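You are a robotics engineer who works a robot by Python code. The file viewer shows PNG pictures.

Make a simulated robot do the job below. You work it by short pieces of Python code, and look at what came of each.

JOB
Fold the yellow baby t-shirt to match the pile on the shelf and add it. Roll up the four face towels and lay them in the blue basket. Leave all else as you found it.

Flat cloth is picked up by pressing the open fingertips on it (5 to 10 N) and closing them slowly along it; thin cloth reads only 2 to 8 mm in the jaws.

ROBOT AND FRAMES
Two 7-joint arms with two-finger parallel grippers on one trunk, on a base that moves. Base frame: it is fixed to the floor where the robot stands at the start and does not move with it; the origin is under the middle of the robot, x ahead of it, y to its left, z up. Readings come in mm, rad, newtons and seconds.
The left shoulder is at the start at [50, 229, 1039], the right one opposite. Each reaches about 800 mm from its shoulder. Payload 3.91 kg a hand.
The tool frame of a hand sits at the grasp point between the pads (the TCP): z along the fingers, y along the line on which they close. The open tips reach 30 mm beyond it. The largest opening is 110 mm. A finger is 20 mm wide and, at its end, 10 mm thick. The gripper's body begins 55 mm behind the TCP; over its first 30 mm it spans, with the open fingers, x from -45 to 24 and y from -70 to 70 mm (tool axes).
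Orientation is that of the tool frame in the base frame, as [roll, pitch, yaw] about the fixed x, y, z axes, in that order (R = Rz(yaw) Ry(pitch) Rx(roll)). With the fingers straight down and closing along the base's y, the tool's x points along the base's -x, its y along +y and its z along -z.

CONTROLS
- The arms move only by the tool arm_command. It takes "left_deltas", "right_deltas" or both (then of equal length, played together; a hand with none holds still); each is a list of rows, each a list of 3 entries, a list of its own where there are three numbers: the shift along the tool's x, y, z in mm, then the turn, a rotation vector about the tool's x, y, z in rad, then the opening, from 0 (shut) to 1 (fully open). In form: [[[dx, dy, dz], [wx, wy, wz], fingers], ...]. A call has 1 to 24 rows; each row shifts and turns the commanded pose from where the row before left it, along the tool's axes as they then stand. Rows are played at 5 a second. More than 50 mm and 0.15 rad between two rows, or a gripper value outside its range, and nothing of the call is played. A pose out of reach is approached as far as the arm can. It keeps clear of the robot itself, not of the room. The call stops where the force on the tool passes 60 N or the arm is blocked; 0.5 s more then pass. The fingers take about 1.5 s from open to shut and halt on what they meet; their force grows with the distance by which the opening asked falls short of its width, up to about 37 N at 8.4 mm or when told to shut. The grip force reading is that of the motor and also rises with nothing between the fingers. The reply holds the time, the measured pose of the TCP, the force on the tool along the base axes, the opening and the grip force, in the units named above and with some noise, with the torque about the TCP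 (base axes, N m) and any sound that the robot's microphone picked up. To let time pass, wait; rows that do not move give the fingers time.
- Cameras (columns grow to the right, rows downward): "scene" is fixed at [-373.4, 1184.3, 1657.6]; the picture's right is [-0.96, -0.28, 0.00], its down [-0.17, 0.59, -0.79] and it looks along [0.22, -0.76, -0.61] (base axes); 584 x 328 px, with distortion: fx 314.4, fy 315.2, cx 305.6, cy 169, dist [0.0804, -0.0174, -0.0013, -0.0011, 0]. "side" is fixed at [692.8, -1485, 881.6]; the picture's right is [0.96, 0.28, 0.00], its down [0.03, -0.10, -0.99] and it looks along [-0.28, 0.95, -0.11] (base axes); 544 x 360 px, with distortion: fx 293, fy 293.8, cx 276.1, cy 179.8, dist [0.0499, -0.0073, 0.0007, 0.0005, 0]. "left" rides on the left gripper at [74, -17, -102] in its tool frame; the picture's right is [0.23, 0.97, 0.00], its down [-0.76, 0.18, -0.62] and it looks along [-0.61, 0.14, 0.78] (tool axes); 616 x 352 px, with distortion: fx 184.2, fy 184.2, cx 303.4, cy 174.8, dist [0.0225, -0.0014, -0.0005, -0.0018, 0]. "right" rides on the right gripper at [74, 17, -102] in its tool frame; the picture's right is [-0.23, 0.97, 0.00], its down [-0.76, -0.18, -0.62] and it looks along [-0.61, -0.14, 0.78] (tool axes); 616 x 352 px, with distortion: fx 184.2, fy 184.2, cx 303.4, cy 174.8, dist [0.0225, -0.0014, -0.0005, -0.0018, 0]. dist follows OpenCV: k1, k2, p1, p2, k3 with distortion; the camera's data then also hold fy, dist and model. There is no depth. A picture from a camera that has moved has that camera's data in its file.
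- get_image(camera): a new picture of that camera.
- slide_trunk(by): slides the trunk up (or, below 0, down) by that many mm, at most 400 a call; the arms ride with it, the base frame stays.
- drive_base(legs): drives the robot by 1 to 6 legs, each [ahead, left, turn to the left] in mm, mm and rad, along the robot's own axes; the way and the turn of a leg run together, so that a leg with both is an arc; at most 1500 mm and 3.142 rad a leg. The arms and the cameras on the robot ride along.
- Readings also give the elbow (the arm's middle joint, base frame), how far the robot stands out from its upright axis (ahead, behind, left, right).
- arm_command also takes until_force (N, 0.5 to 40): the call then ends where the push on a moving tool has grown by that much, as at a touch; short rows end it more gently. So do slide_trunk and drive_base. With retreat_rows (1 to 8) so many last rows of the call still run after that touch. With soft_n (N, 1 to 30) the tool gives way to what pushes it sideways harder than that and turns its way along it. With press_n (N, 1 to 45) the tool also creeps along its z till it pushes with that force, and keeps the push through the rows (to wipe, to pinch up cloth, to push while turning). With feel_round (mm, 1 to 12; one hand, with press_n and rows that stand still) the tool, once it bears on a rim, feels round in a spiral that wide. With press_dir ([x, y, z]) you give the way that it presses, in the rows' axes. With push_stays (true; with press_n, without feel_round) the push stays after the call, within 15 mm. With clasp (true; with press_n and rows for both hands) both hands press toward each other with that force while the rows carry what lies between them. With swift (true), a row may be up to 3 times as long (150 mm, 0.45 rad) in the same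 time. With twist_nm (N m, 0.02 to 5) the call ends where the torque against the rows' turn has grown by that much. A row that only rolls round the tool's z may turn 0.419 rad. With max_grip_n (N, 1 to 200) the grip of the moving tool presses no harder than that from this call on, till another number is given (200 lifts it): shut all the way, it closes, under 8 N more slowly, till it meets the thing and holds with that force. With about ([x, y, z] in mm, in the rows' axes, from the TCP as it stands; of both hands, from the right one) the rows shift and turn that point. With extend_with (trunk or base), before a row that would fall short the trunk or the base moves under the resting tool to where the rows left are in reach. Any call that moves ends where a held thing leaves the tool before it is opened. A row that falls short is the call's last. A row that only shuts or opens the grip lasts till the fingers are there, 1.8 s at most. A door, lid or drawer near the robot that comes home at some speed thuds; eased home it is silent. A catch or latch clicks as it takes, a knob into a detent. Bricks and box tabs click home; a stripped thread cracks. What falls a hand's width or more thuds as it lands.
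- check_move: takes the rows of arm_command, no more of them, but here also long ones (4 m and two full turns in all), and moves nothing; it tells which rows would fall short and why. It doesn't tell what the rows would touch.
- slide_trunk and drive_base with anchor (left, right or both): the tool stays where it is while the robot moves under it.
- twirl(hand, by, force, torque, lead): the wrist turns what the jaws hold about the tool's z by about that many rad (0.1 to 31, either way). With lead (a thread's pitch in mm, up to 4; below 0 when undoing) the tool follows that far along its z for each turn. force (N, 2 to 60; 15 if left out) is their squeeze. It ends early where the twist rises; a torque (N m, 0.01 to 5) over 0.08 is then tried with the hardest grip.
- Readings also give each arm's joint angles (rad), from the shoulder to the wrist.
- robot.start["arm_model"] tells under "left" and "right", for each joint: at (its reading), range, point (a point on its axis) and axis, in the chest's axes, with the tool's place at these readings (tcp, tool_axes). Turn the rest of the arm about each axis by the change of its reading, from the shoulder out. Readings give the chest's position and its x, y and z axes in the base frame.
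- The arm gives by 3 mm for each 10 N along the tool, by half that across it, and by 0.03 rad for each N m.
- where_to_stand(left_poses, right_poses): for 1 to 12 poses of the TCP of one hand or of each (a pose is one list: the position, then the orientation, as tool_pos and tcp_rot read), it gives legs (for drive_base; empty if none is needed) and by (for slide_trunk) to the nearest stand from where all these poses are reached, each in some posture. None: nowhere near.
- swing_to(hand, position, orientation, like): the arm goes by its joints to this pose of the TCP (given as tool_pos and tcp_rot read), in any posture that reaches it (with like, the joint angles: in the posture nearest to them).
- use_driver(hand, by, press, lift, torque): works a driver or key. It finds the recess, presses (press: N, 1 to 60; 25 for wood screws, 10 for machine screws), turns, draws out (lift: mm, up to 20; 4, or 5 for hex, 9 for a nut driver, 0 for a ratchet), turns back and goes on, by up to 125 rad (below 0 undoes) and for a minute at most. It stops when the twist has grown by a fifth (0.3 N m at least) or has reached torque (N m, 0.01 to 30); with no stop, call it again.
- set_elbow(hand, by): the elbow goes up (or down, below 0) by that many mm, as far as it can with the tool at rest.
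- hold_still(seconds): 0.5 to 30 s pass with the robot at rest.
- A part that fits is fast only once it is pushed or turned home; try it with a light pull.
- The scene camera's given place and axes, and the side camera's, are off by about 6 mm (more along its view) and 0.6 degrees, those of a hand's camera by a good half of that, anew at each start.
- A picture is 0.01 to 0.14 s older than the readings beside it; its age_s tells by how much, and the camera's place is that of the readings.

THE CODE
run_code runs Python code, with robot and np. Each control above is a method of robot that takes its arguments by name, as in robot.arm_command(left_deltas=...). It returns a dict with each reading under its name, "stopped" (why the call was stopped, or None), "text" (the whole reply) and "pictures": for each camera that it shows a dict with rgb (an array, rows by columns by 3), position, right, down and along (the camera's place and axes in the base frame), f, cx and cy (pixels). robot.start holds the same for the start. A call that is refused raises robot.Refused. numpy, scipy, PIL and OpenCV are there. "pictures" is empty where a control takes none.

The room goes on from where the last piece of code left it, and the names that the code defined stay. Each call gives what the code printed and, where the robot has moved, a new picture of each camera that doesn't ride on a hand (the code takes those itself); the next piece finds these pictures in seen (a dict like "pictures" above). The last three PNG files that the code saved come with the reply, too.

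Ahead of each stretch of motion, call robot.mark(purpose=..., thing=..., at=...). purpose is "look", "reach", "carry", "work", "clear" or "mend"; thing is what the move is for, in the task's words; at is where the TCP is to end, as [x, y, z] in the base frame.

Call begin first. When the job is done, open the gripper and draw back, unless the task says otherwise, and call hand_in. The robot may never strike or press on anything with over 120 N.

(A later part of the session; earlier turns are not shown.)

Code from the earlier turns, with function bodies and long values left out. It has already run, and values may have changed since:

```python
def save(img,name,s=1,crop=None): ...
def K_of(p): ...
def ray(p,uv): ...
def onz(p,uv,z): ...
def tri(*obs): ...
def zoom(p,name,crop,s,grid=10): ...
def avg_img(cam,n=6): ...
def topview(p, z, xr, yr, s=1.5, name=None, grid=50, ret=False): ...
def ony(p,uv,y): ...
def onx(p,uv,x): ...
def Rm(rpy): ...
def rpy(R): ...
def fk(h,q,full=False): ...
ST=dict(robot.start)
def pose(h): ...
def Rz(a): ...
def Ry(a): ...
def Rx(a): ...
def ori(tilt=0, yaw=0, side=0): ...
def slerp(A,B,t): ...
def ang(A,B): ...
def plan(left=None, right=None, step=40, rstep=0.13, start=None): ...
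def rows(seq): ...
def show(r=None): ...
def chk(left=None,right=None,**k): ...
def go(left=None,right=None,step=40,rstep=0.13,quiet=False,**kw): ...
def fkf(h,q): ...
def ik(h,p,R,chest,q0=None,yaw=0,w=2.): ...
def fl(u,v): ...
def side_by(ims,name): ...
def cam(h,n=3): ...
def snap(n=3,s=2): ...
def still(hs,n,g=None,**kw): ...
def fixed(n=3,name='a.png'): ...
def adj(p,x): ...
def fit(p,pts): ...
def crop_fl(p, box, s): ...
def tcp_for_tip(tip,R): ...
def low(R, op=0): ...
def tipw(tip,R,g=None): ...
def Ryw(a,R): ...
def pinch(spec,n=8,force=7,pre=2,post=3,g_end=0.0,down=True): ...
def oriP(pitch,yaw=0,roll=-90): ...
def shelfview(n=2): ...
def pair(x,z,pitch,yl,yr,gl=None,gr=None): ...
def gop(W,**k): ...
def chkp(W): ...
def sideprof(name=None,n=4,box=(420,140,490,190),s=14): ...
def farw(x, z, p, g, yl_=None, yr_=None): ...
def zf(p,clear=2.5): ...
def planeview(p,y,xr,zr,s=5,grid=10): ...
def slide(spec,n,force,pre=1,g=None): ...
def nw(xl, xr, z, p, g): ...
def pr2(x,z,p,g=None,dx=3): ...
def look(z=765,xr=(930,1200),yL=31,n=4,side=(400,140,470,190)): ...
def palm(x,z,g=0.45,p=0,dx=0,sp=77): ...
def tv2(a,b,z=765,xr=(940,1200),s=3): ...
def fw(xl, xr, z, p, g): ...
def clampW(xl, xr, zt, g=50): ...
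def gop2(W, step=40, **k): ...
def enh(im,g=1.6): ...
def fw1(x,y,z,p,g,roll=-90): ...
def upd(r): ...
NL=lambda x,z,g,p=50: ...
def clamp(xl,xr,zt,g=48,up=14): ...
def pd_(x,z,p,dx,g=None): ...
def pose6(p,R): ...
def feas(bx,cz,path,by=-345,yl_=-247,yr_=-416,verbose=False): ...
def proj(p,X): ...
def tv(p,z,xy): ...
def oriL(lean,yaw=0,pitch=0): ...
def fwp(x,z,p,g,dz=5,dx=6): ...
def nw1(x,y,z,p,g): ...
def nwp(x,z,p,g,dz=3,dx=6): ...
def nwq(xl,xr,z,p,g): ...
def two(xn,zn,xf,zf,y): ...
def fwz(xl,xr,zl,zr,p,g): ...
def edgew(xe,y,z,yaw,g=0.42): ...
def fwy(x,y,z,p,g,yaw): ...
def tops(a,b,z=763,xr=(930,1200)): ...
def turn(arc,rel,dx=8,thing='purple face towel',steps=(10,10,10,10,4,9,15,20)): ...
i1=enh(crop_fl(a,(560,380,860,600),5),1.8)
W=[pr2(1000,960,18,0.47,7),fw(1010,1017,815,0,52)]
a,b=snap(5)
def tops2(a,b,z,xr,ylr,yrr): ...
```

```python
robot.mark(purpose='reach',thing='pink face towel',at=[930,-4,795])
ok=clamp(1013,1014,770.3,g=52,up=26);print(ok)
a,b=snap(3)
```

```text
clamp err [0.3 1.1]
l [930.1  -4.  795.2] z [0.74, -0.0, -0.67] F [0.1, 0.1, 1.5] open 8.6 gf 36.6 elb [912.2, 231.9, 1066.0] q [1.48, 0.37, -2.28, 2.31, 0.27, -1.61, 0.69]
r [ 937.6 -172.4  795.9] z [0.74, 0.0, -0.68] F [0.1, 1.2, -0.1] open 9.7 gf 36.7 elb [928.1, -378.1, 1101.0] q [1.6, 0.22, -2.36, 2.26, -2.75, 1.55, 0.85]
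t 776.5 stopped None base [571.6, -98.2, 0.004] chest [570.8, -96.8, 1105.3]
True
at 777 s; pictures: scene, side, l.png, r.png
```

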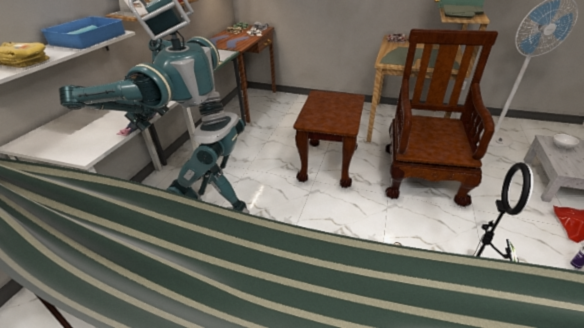

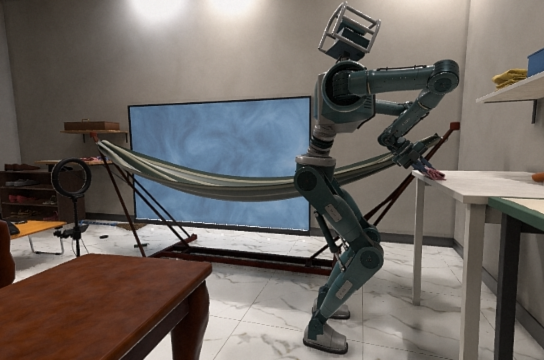

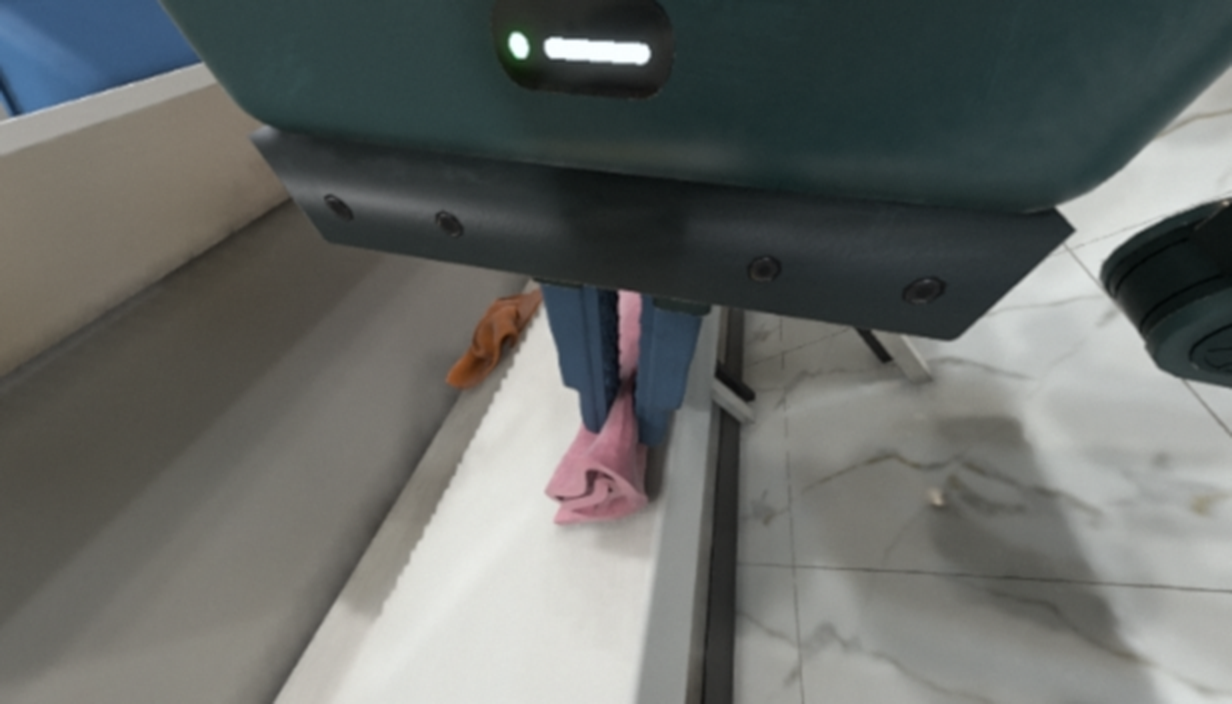

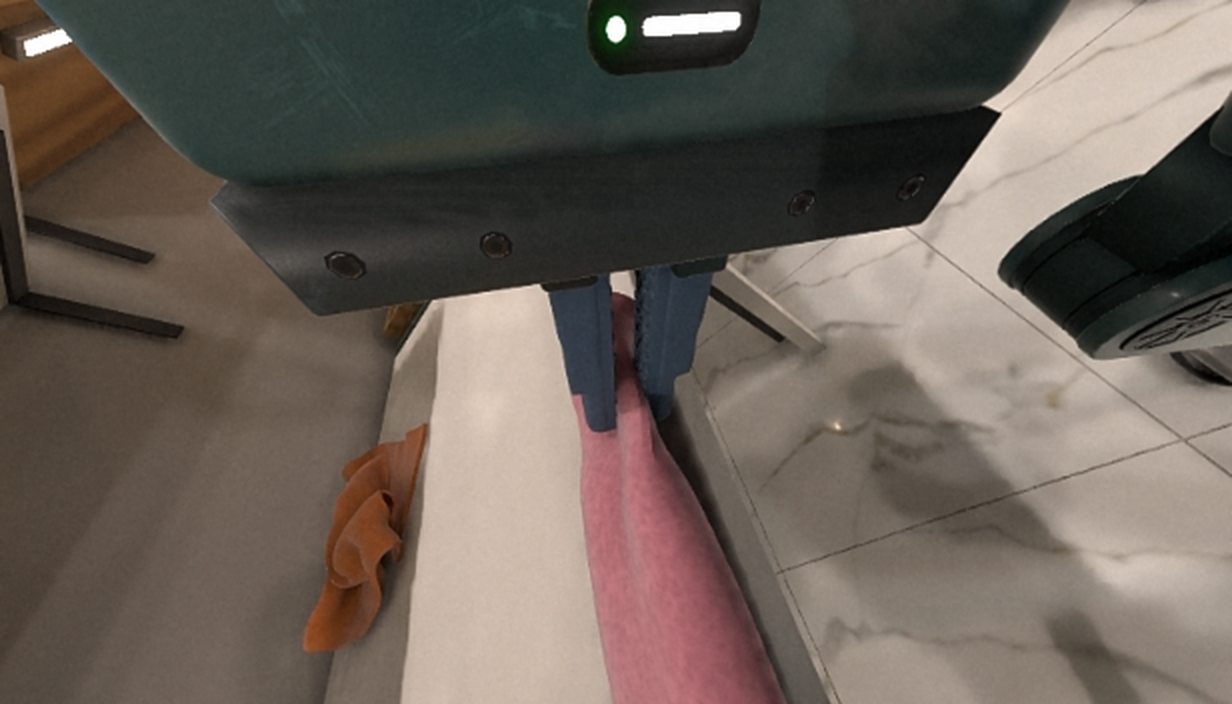

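```python
robot.mark(purpose='carry',thing='pink face towel',at=[1315,-243,1180])
W=[pr2(960,795,46,0,7),pr2(990,900,44,0,7),pr2(1030,1160,40,0,7)]
gop(W,step=[10,28,40],quiet=True)
print(ST['left_opening'],ST['right_opening'])
assert min(ST['left_opening'],ST['right_opening'])>5
upd(robot.slide_trunk(by=130))
upd(robot.drive_base(legs=[[168,-221,0]]));show()
yl,yr=-243,-412
W=[pr2(1280,1282,22,0,7),pr2(1335,1225,12,0,7)]
chkp(W)
if ST['stopped'] is None:
    gop(W,step=[25,20])
a,b=snap(6)
side_by([enh(planeview(a,-206,(1280,1400),(1130,1260),s=6,grid=10),1.3),enh(crop_fl(a,(520,400,720,600),7),1.3)],'t.png')
```

```text
8.6 9.7
l [1180.3 -225.1 1313.7] z [0.65, 0.0, -0.76] F [0.1, 0.6, 1.3] open 8.6 gf 36.2 elb [999.1, 64.0, 1409.0] q [2.27, 0.57, -1.57, 1.95, 1.56, -1.57, -0.2]
r [1187.2 -391.5 1312.2] z [0.65, -0.0, -0.76] F [-0.3, 0.4, -0.2] open 9.7 gf 36.6 elb [985.1, -679.8, 1437.9] q [2.4, 0.52, -1.73, 1.92, -1.5, 1.45, -0.19]
t 785.8 stopped None base [739.4, -315.0, 0.005] chest [741.5, -316.0, 1234.5]
every row is in reach
left rows 9 err [ 0.6 -0.6 -0.2] ang 0.004
right rows 9 err [-0.4 -0.2  0.8] ang 0.004
l [1329.4 -243.6 1254.1] z [0.21, 0.0, -0.98] F [0.0, -1.1, 1.2] open 8.1 gf 35.2 elb [1073.9, -49.8, 1359.0] q [1.99, 0.18, -1.62, 0.95, 1.74, -1.67, -0.8]
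r [1335.4 -412.2 1255.1] z [0.21, 0.0, -0.98] F [-0.4, 1.8, -0.3] open 9.5 gf 35.1 elb [1066.9, -594.8, 1373.0] q [2.05, 0.23, -1.76, 0.96, -1.28, 1.61, -0.85]
t 789.2 stopped None base [739.6, -315.3, 0.003] chest [742.1, -316.7, 1235.1]
at 789 s; pictures: scene, side, l.png, r.png, t.png
```

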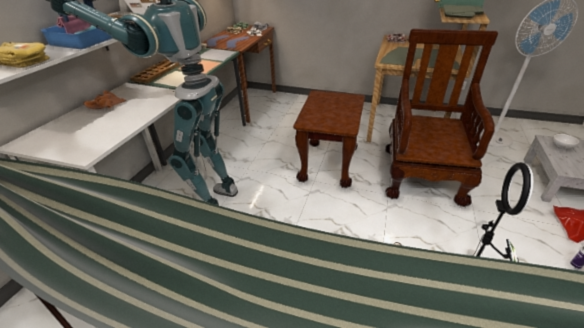

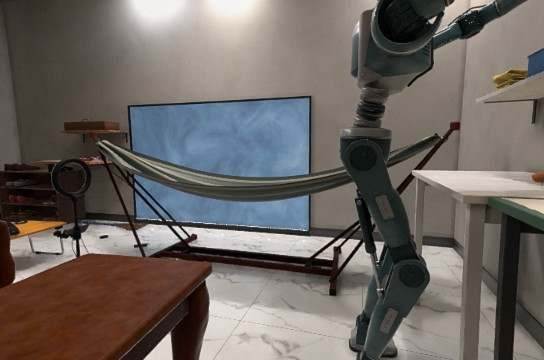

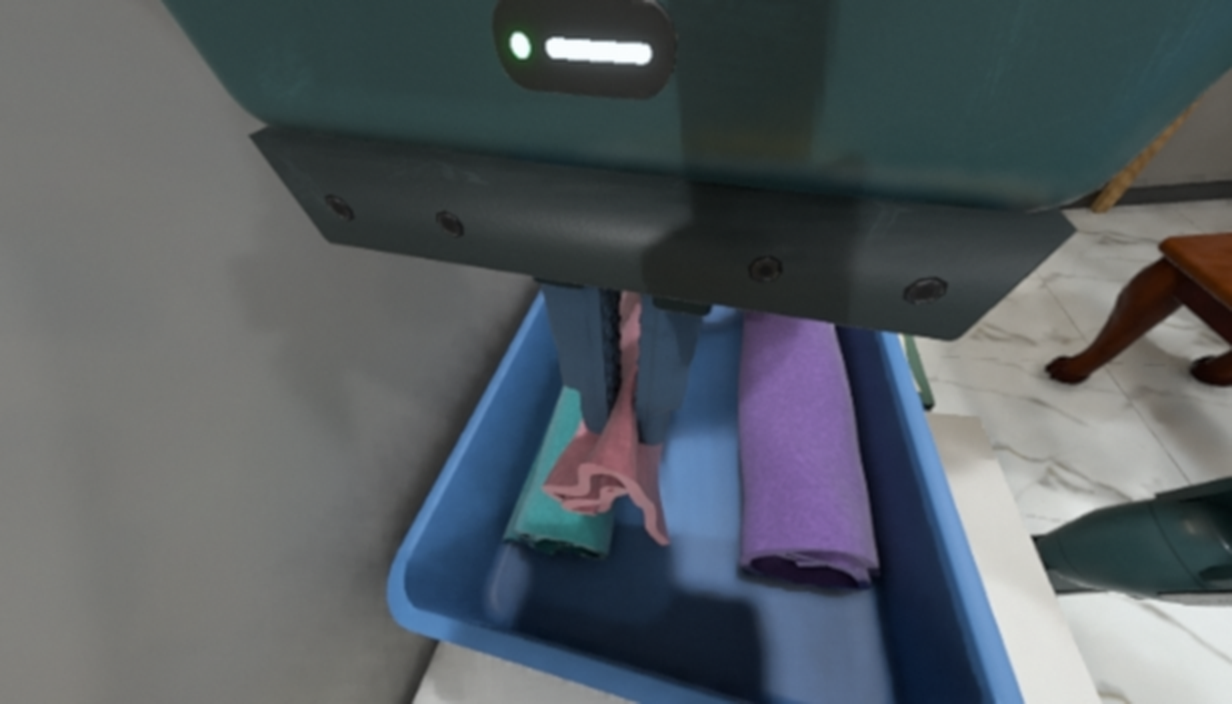

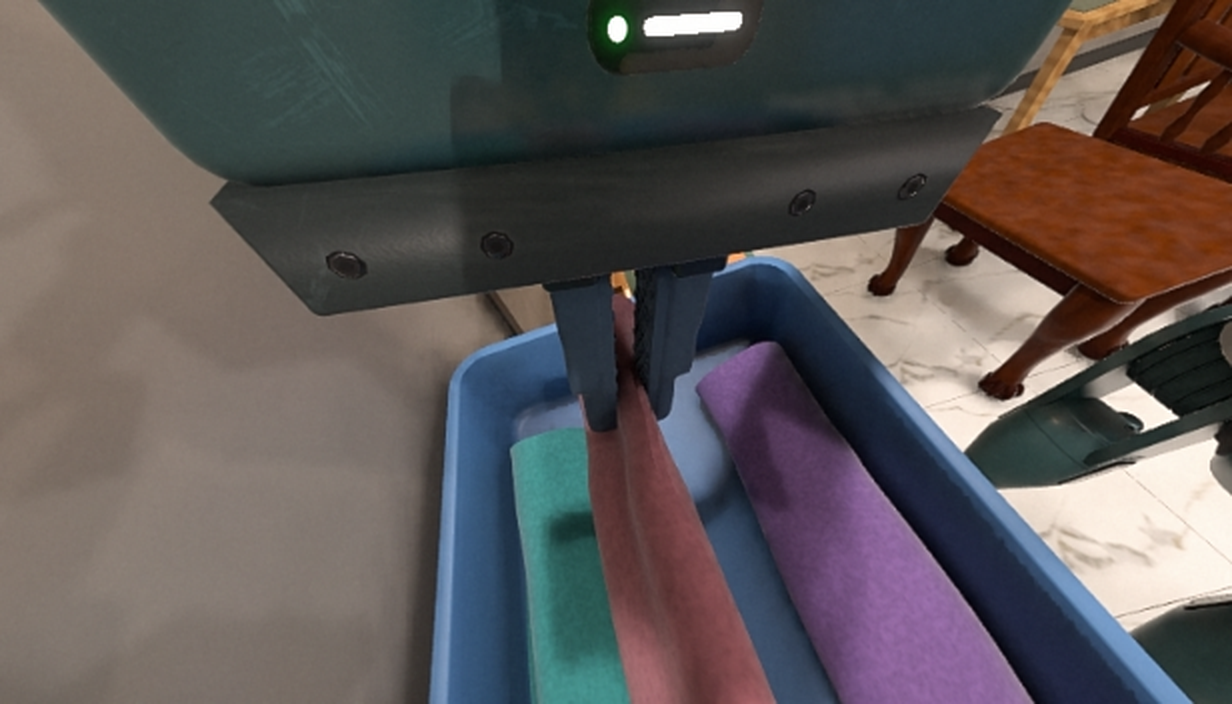

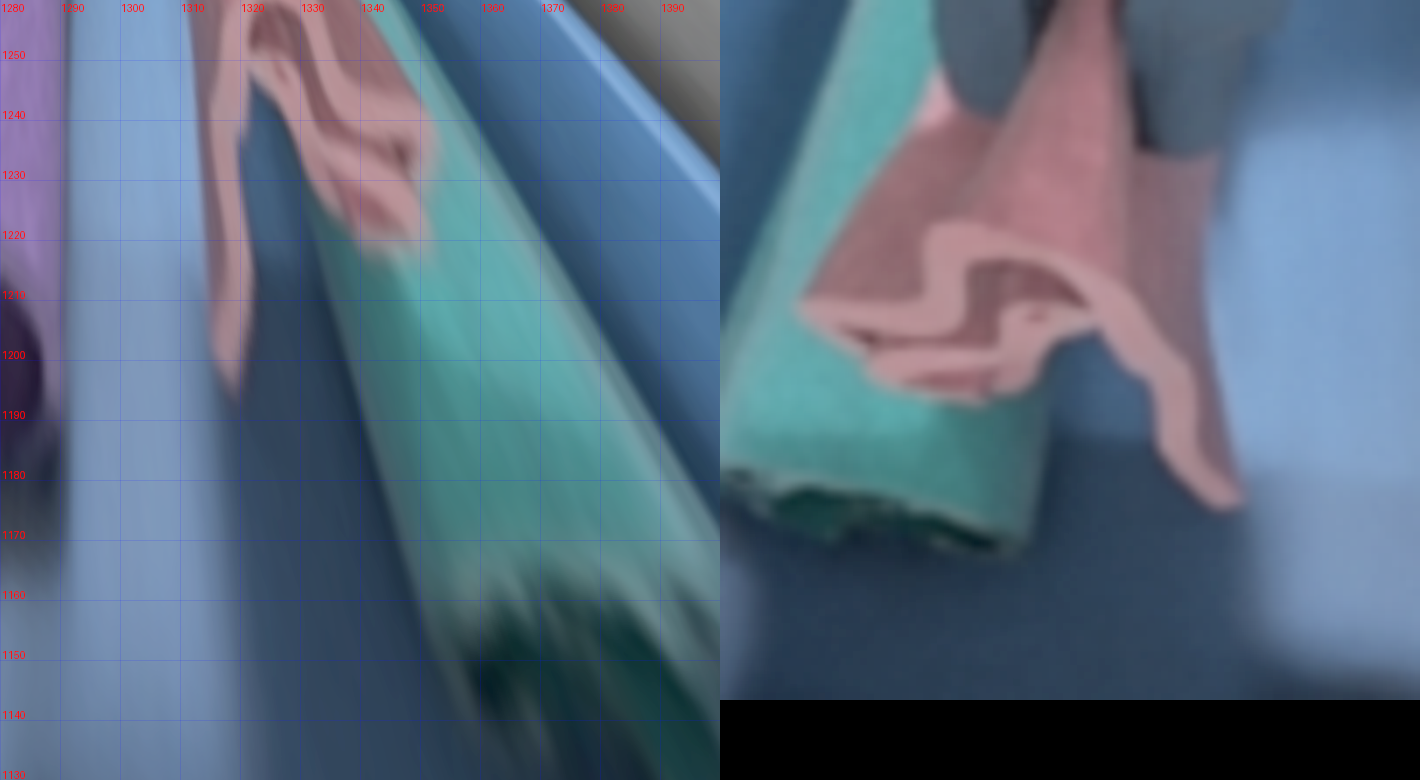

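```python
robot.mark(purpose='carry',thing='pink face towel',at=[1300,-243,1180])
W=[pr2(1339,1182,7,0,7),pr2(1328,1166,2,0,7),pr2(1313,1156,-2,0,7)]
W2=[pr2(1299,1151,-4,0,7)]
chkp(W+W2)
gop(W,step=[14,7,6])
a,b=snap(6)
side_by([enh(crop_fl(a,(440,380,840,600),4.5),1.7),enh(crop_fl(b,(480,280,900,700),3),2.0)],'t.png')
```

```text
every row is in reach
left rows 10 err [-1.   0.6 -0.5] ang 0.008
right rows 10 err [ 0.5  0.3 -0.5] ang 0.006
l [1313.  -242.4 1185.5] z [-0.03, -0.01, -1.0] F [0.2, -1.3, 1.3] open 8.1 gf 34.5 elb [1087.0, -56.0, 1323.0] q [1.87, 0.16, -1.65, 0.9, 1.85, -1.75, -0.82]
r [1321.5 -411.7 1185.5] z [-0.04, 0.0, -1.0] F [-0.1, 1.6, 0.2] open 9.2 gf 35.0 elb [1084.9, -581.9, 1332.9] q [1.91, 0.18, -1.77, 0.87, -1.2, 1.72, -0.9]
t 791.7 stopped None base [739.6, -315.3, 0.003] chest [742.3, -316.5, 1234.2]
at 792 s; pictures: scene, side, l.png, r.png, t.png
```

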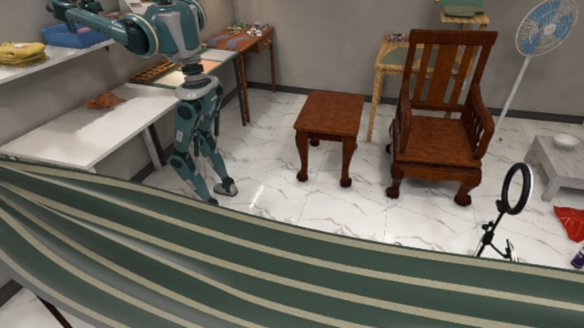

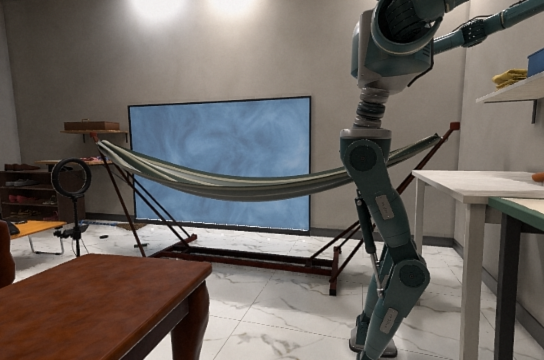

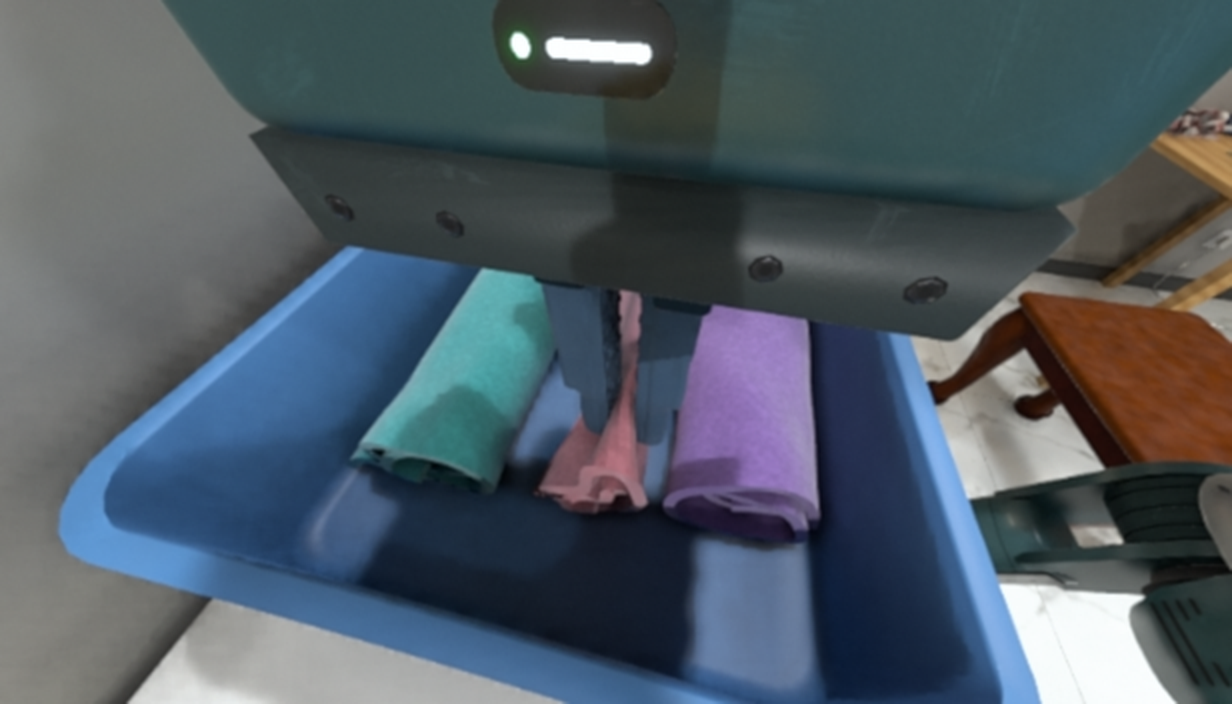

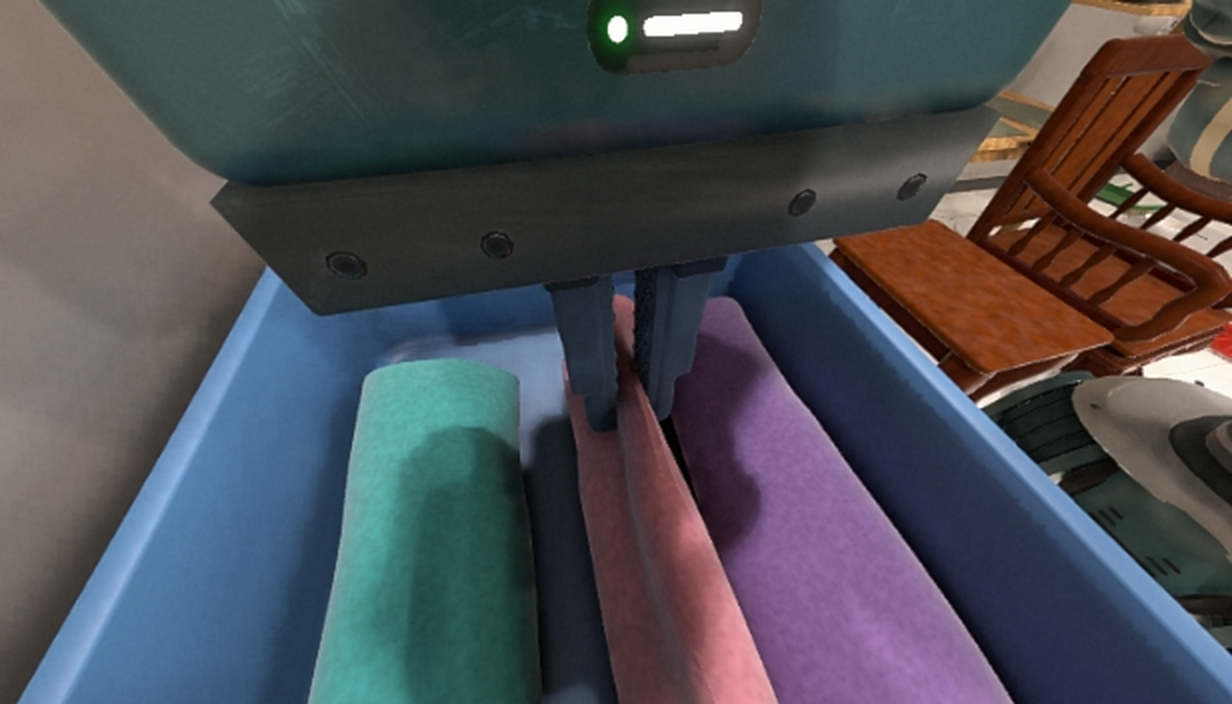

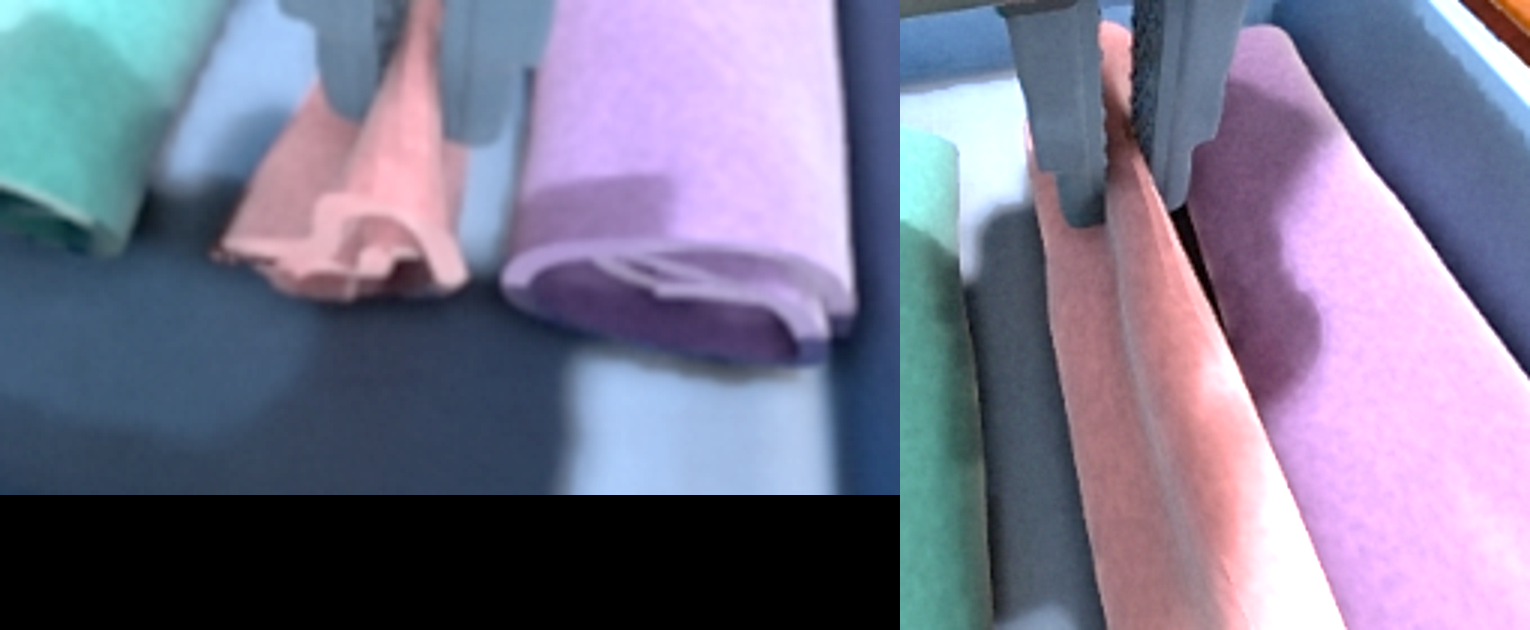

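```python
W=[pr2(1302,1149,-3,0,7),pr2(1292,1146,-3,0,7)]
gop(W,step=[5,4])
a,b=snap(6)
side_by([enh(crop_fl(a,(440,380,840,600),4.5),1.7),enh(crop_fl(b,(480,280,900,700),3),2.0)],'t.png')
```

```text
left rows 6 err [-0.4 -0.6  0.7] ang 0.006
right rows 6 err [-0.2 -0.9  0.7] ang 0.004
l [1293.2 -243.6 1176.7] z [-0.05, 0.0, -1.0] F [0.8, -1.4, 1.6] open 8.1 gf 35.0 elb [1086.0, -42.0, 1319.8] q [1.86, 0.21, -1.64, 1.02, 1.85, -1.75, -0.75]
r [1300.4 -412.9 1176.7] z [-0.05, 0.0, -1.0] F [0.3, 2.1, 0.5] open 9.2 gf 35.0 elb [1078.8, -604.0, 1339.0] q [1.94, 0.25, -1.8, 1.03, -1.16, 1.68, -0.81]
t 793.4 stopped None base [739.6, -315.3, 0.003] chest [742.2, -316.6, 1233.8]
at 795 s; pictures: scene, side, l.png, r.png, t.png
```

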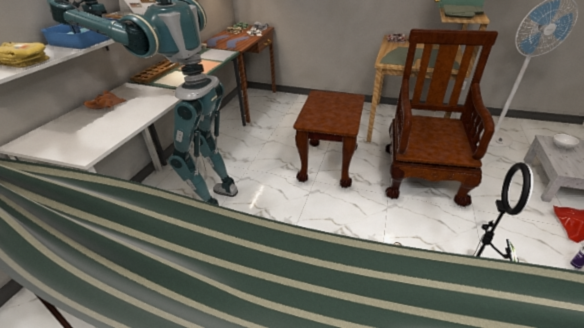

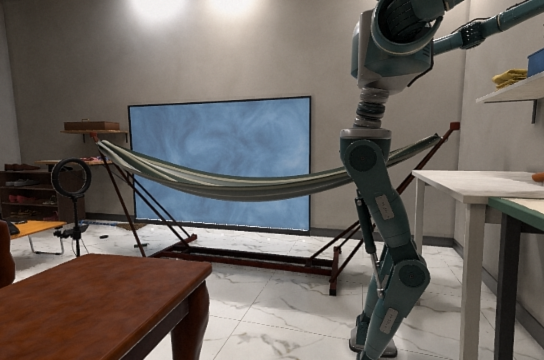

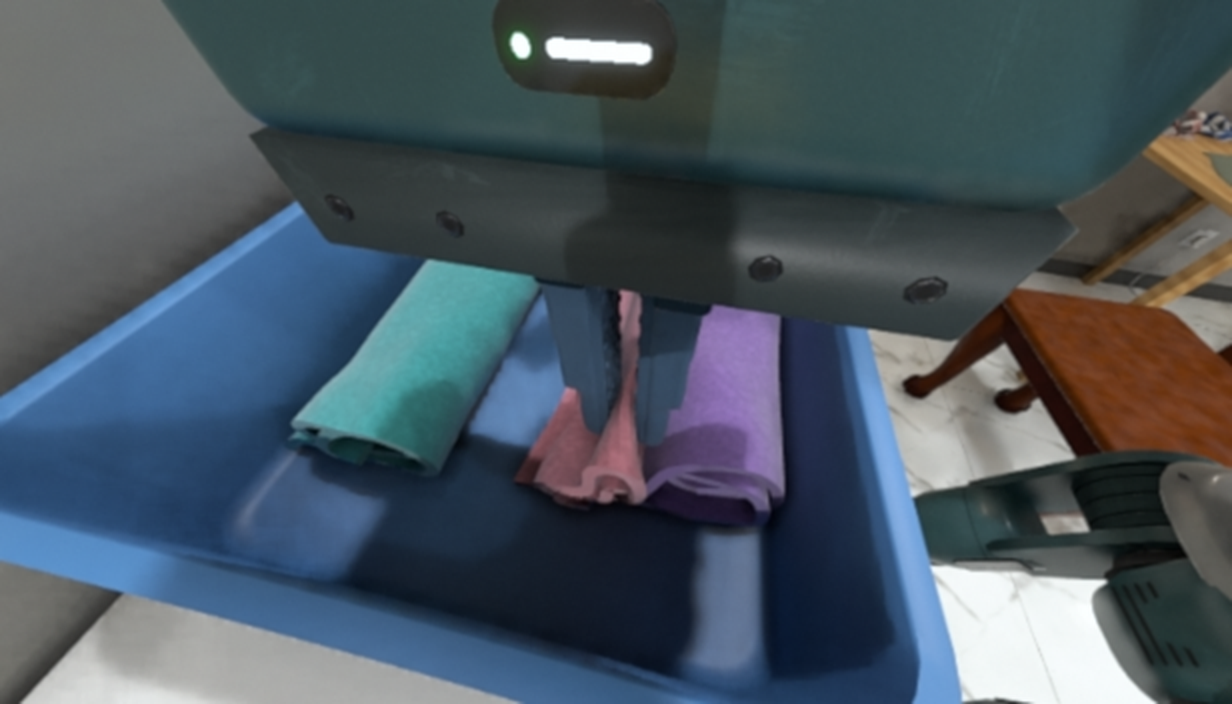

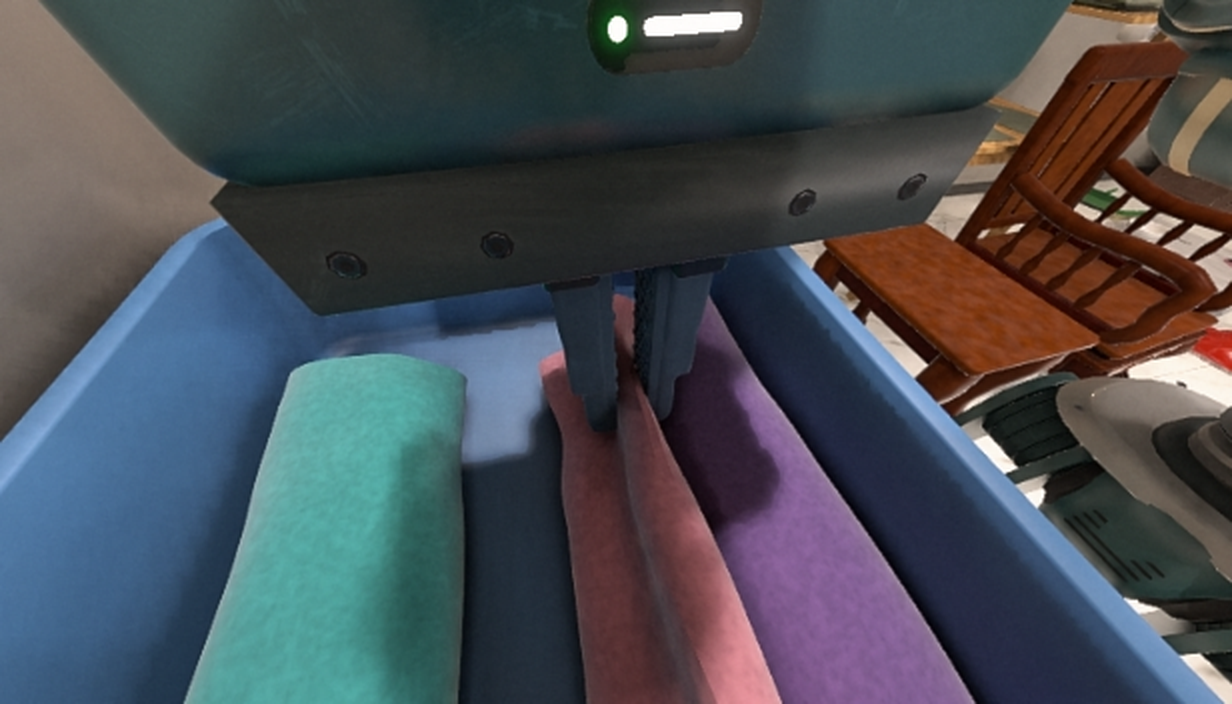

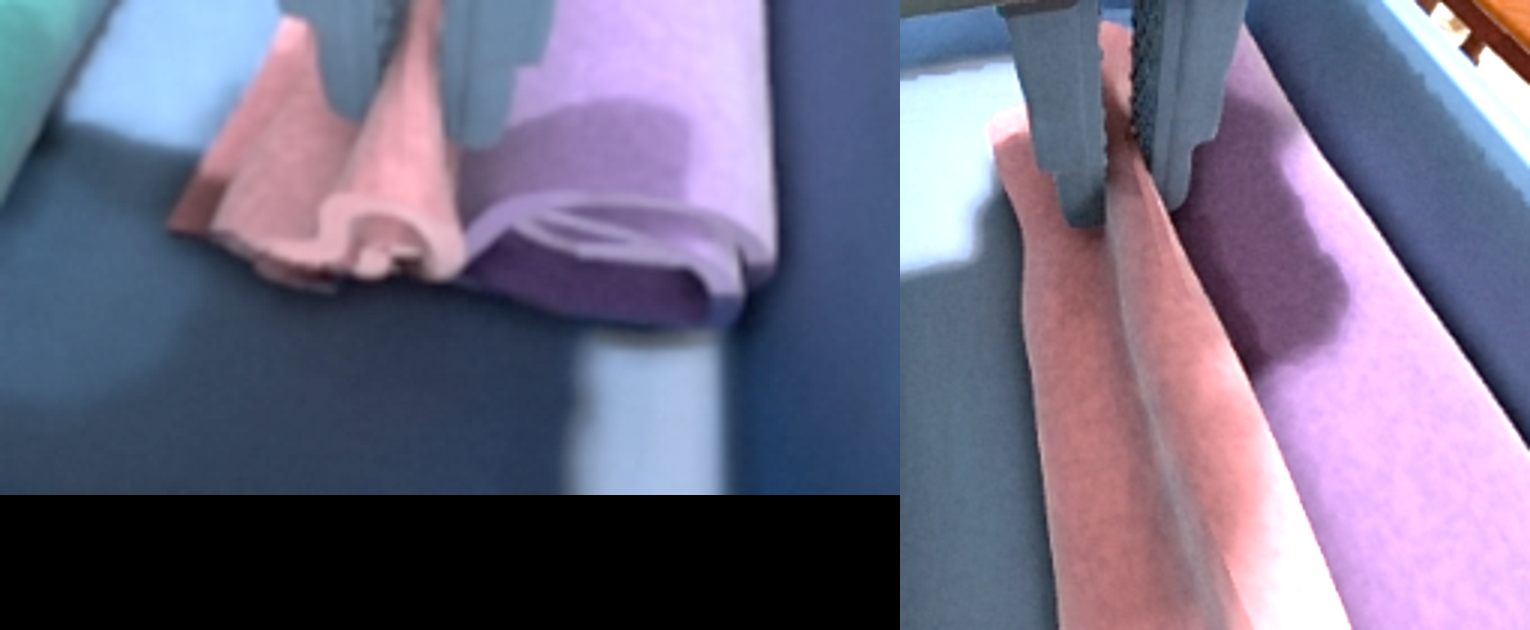

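```python
robot.mark(purpose='clear',thing='pink face towel',at=[1295,-243,1240])
W=[nwq(1287,1294,1149,-3,15),nwq(1284,1291,1153,-2,27),nwq(1280,1287,1175,0,30),nwq(1280,1287,1212,2,30)]
gop(W,step=[3,3,6,15])
a,b=snap(6)
side_by([enh(crop_fl(a,(440,400,840,620),4.5),1.7),enh(crop_fl(b,(480,300,900,700),3),2.0)],'s.png')
side_by([enh(topview(a,1135,(1210,1440),(-380,-170),s=3.4,grid=20),1.4),enh(topview(b,1135,(1210,1440),(-500,-290),s=3.4,grid=20),1.7)],'t.png')
```

```text
left rows 11 err [ 0.5  0.9 -1.2] ang 0.009
right rows 11 err [-0.3  1.4 -0.8] ang 0.004
l [1294.4 -242.1 1241.3] z [0.03, -0.0, -1.0] F [-0.1, 0.5, 1.0] open 29.7 gf 0.0 elb [1075.0, -45.0, 1354.2] q [1.97, 0.2, -1.62, 0.98, 1.86, -1.79, -0.76]
r [1300.6 -410.6 1241.7] z [0.03, -0.0, -1.0] F [-0.6, 0.0, 0.1] open 29.7 gf 0.2 elb [1068.0, -598.1, 1369.0] q [2.04, 0.24, -1.76, 0.99, -1.17, 1.73, -0.82]
t 797.2 stopped None base [739.6, -315.3, 0.003] chest [742.3, -316.8, 1234.6]
at 797 s; pictures: scene, side, r.png, s.png, t.png
```

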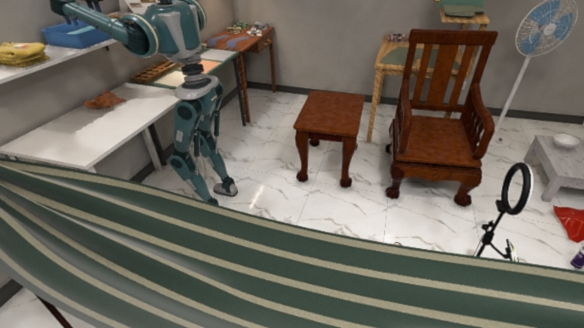

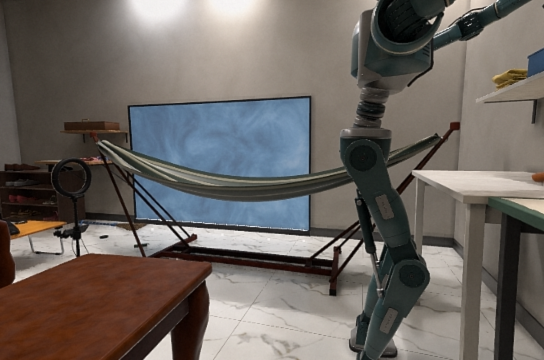

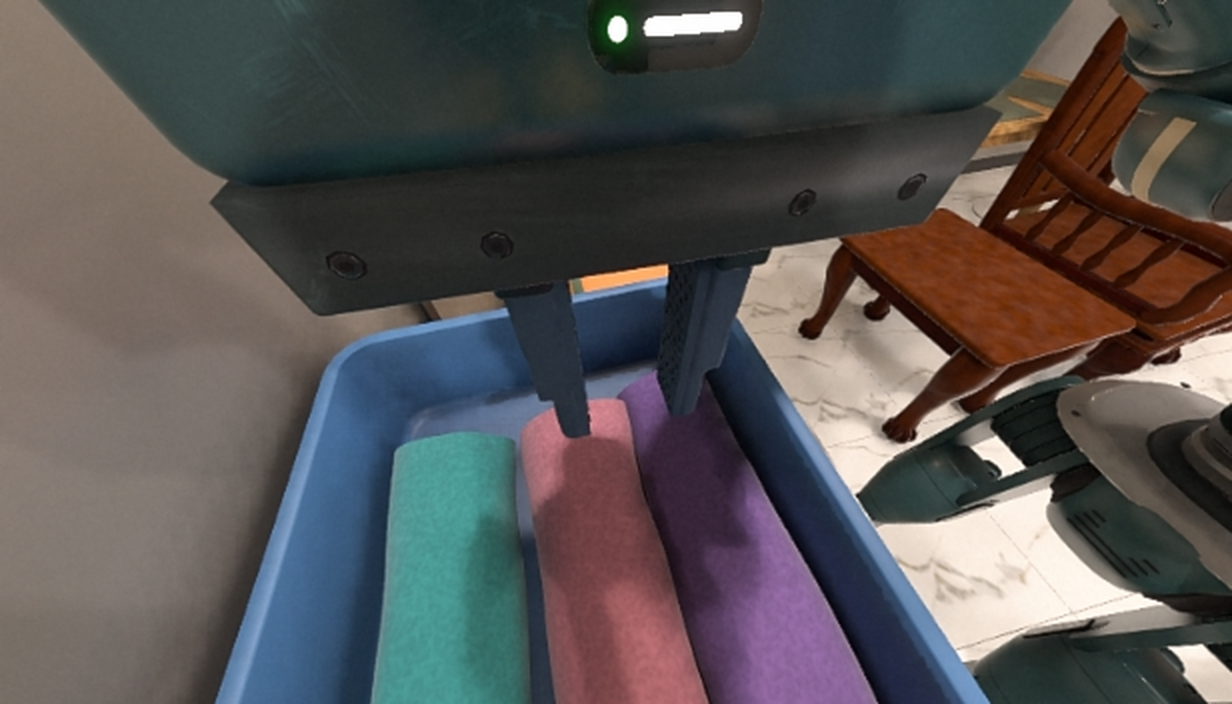

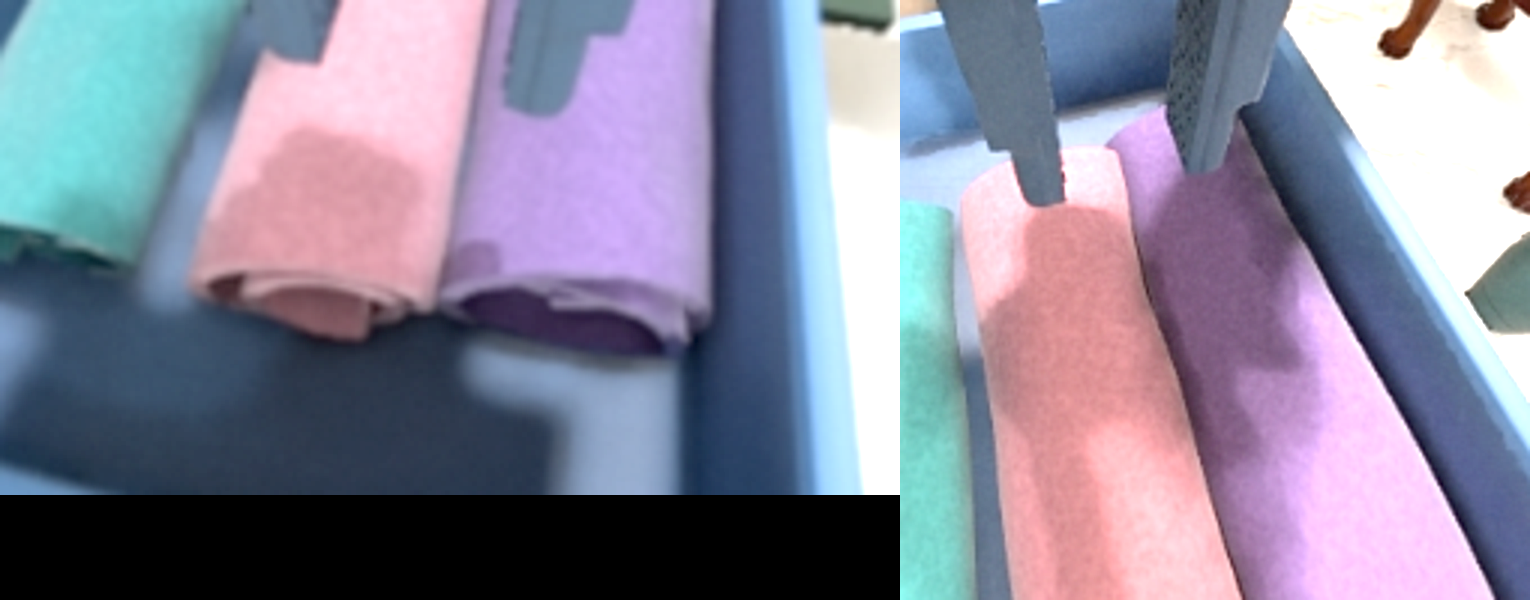

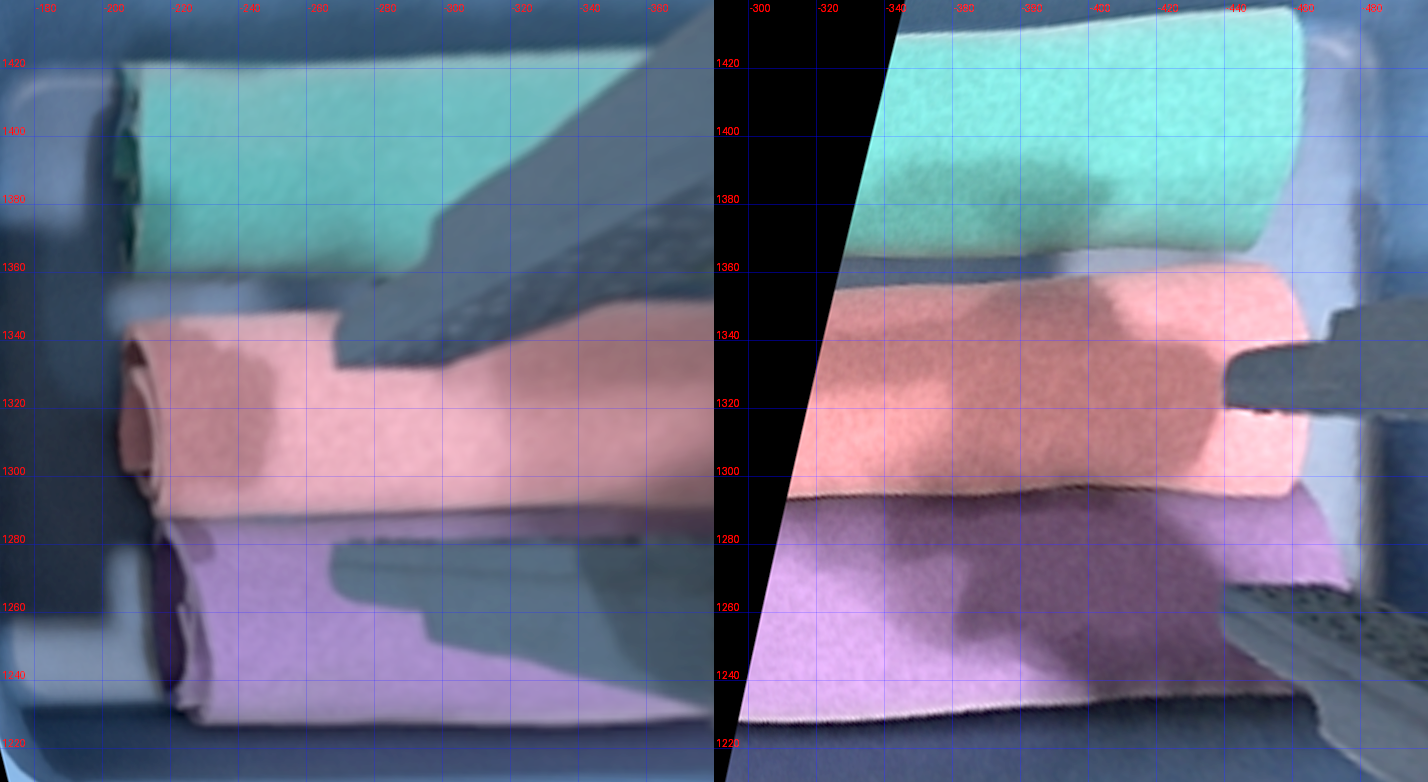

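```python
robot.mark(purpose='reach',thing='orange face towel',at=[1150,-400,880])
W=[pr2(1270,1250,14,0.3,6),pr2(1190,1265,38,0.4,6)]
gop(W,step=[25,30],quiet=True)
upd(robot.drive_base(legs=[[-166,0,-0.003]]))
upd(robot.slide_trunk(by=-130));show()
yl,yr=-215,-392
W=[pr2(1070,980,32,0.4,6),pr2(1150,850,26,0.4,6)]
chkp(W)
if ST['stopped'] is None: gop(W,step=[40,32])
a,b=snap(5)
side_by([enh(topview(a,765,(1190,1460),(-430,-130),s=2.5,grid=20),1.5),enh(topview(b,765,(1190,1460),(-430,-130),s=2.5,grid=20),1.7)],'t.png')
```

```text
l [1002.9 -244.2 1159.2] z [0.61, 0.0, -0.79] F [0.3, 1.0, 1.3] open 43.8 gf 0.1 elb [843.0, 51.2, 1273.1] q [2.22, 0.53, -1.56, 1.98, 1.57, -1.58, -0.13]
r [1007.9 -413.3 1159.6] z [0.62, -0.0, -0.79] F [0.3, 0.4, 0.6] open 43.8 gf 0.1 elb [811.9, -702.0, 1295.1] q [2.37, 0.59, -1.74, 2.0, -1.5, 1.44, -0.18]
t 803.4 stopped None base [574.9, -318.5, -0.003] chest [572.6, -317.3, 1104.4]
every row is in reach
left rows 10 err [-0.1 -1.1 -0.4] ang 0.003
right rows 10 err [ 1.1 -0.6 -0.9] ang 0.0
l [1136.7 -216.1  876.6] z [0.44, 0.0, -0.9] F [0.6, 0.9, 1.6] open 43.8 gf 0.0 elb [906.9, 34.0, 1127.1] q [1.67, 0.47, -1.89, 1.6, 1.21, -1.13, -0.3]
r [1143.9 -392.6  876.1] z [0.44, 0.0, -0.9] F [-0.1, 0.1, -0.2] open 43.8 gf 0.0 elb [916.0, -632.9, 1153.9] q [1.77, 0.34, -2.04, 1.53, -1.83, 1.03, -0.25]
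t 806.5 stopped None base [575.0, -318.5, -0.003] chest [572.6, -317.2, 1103.6]
at 807 s; pictures: scene, side, l.png, r.png, t.png
```

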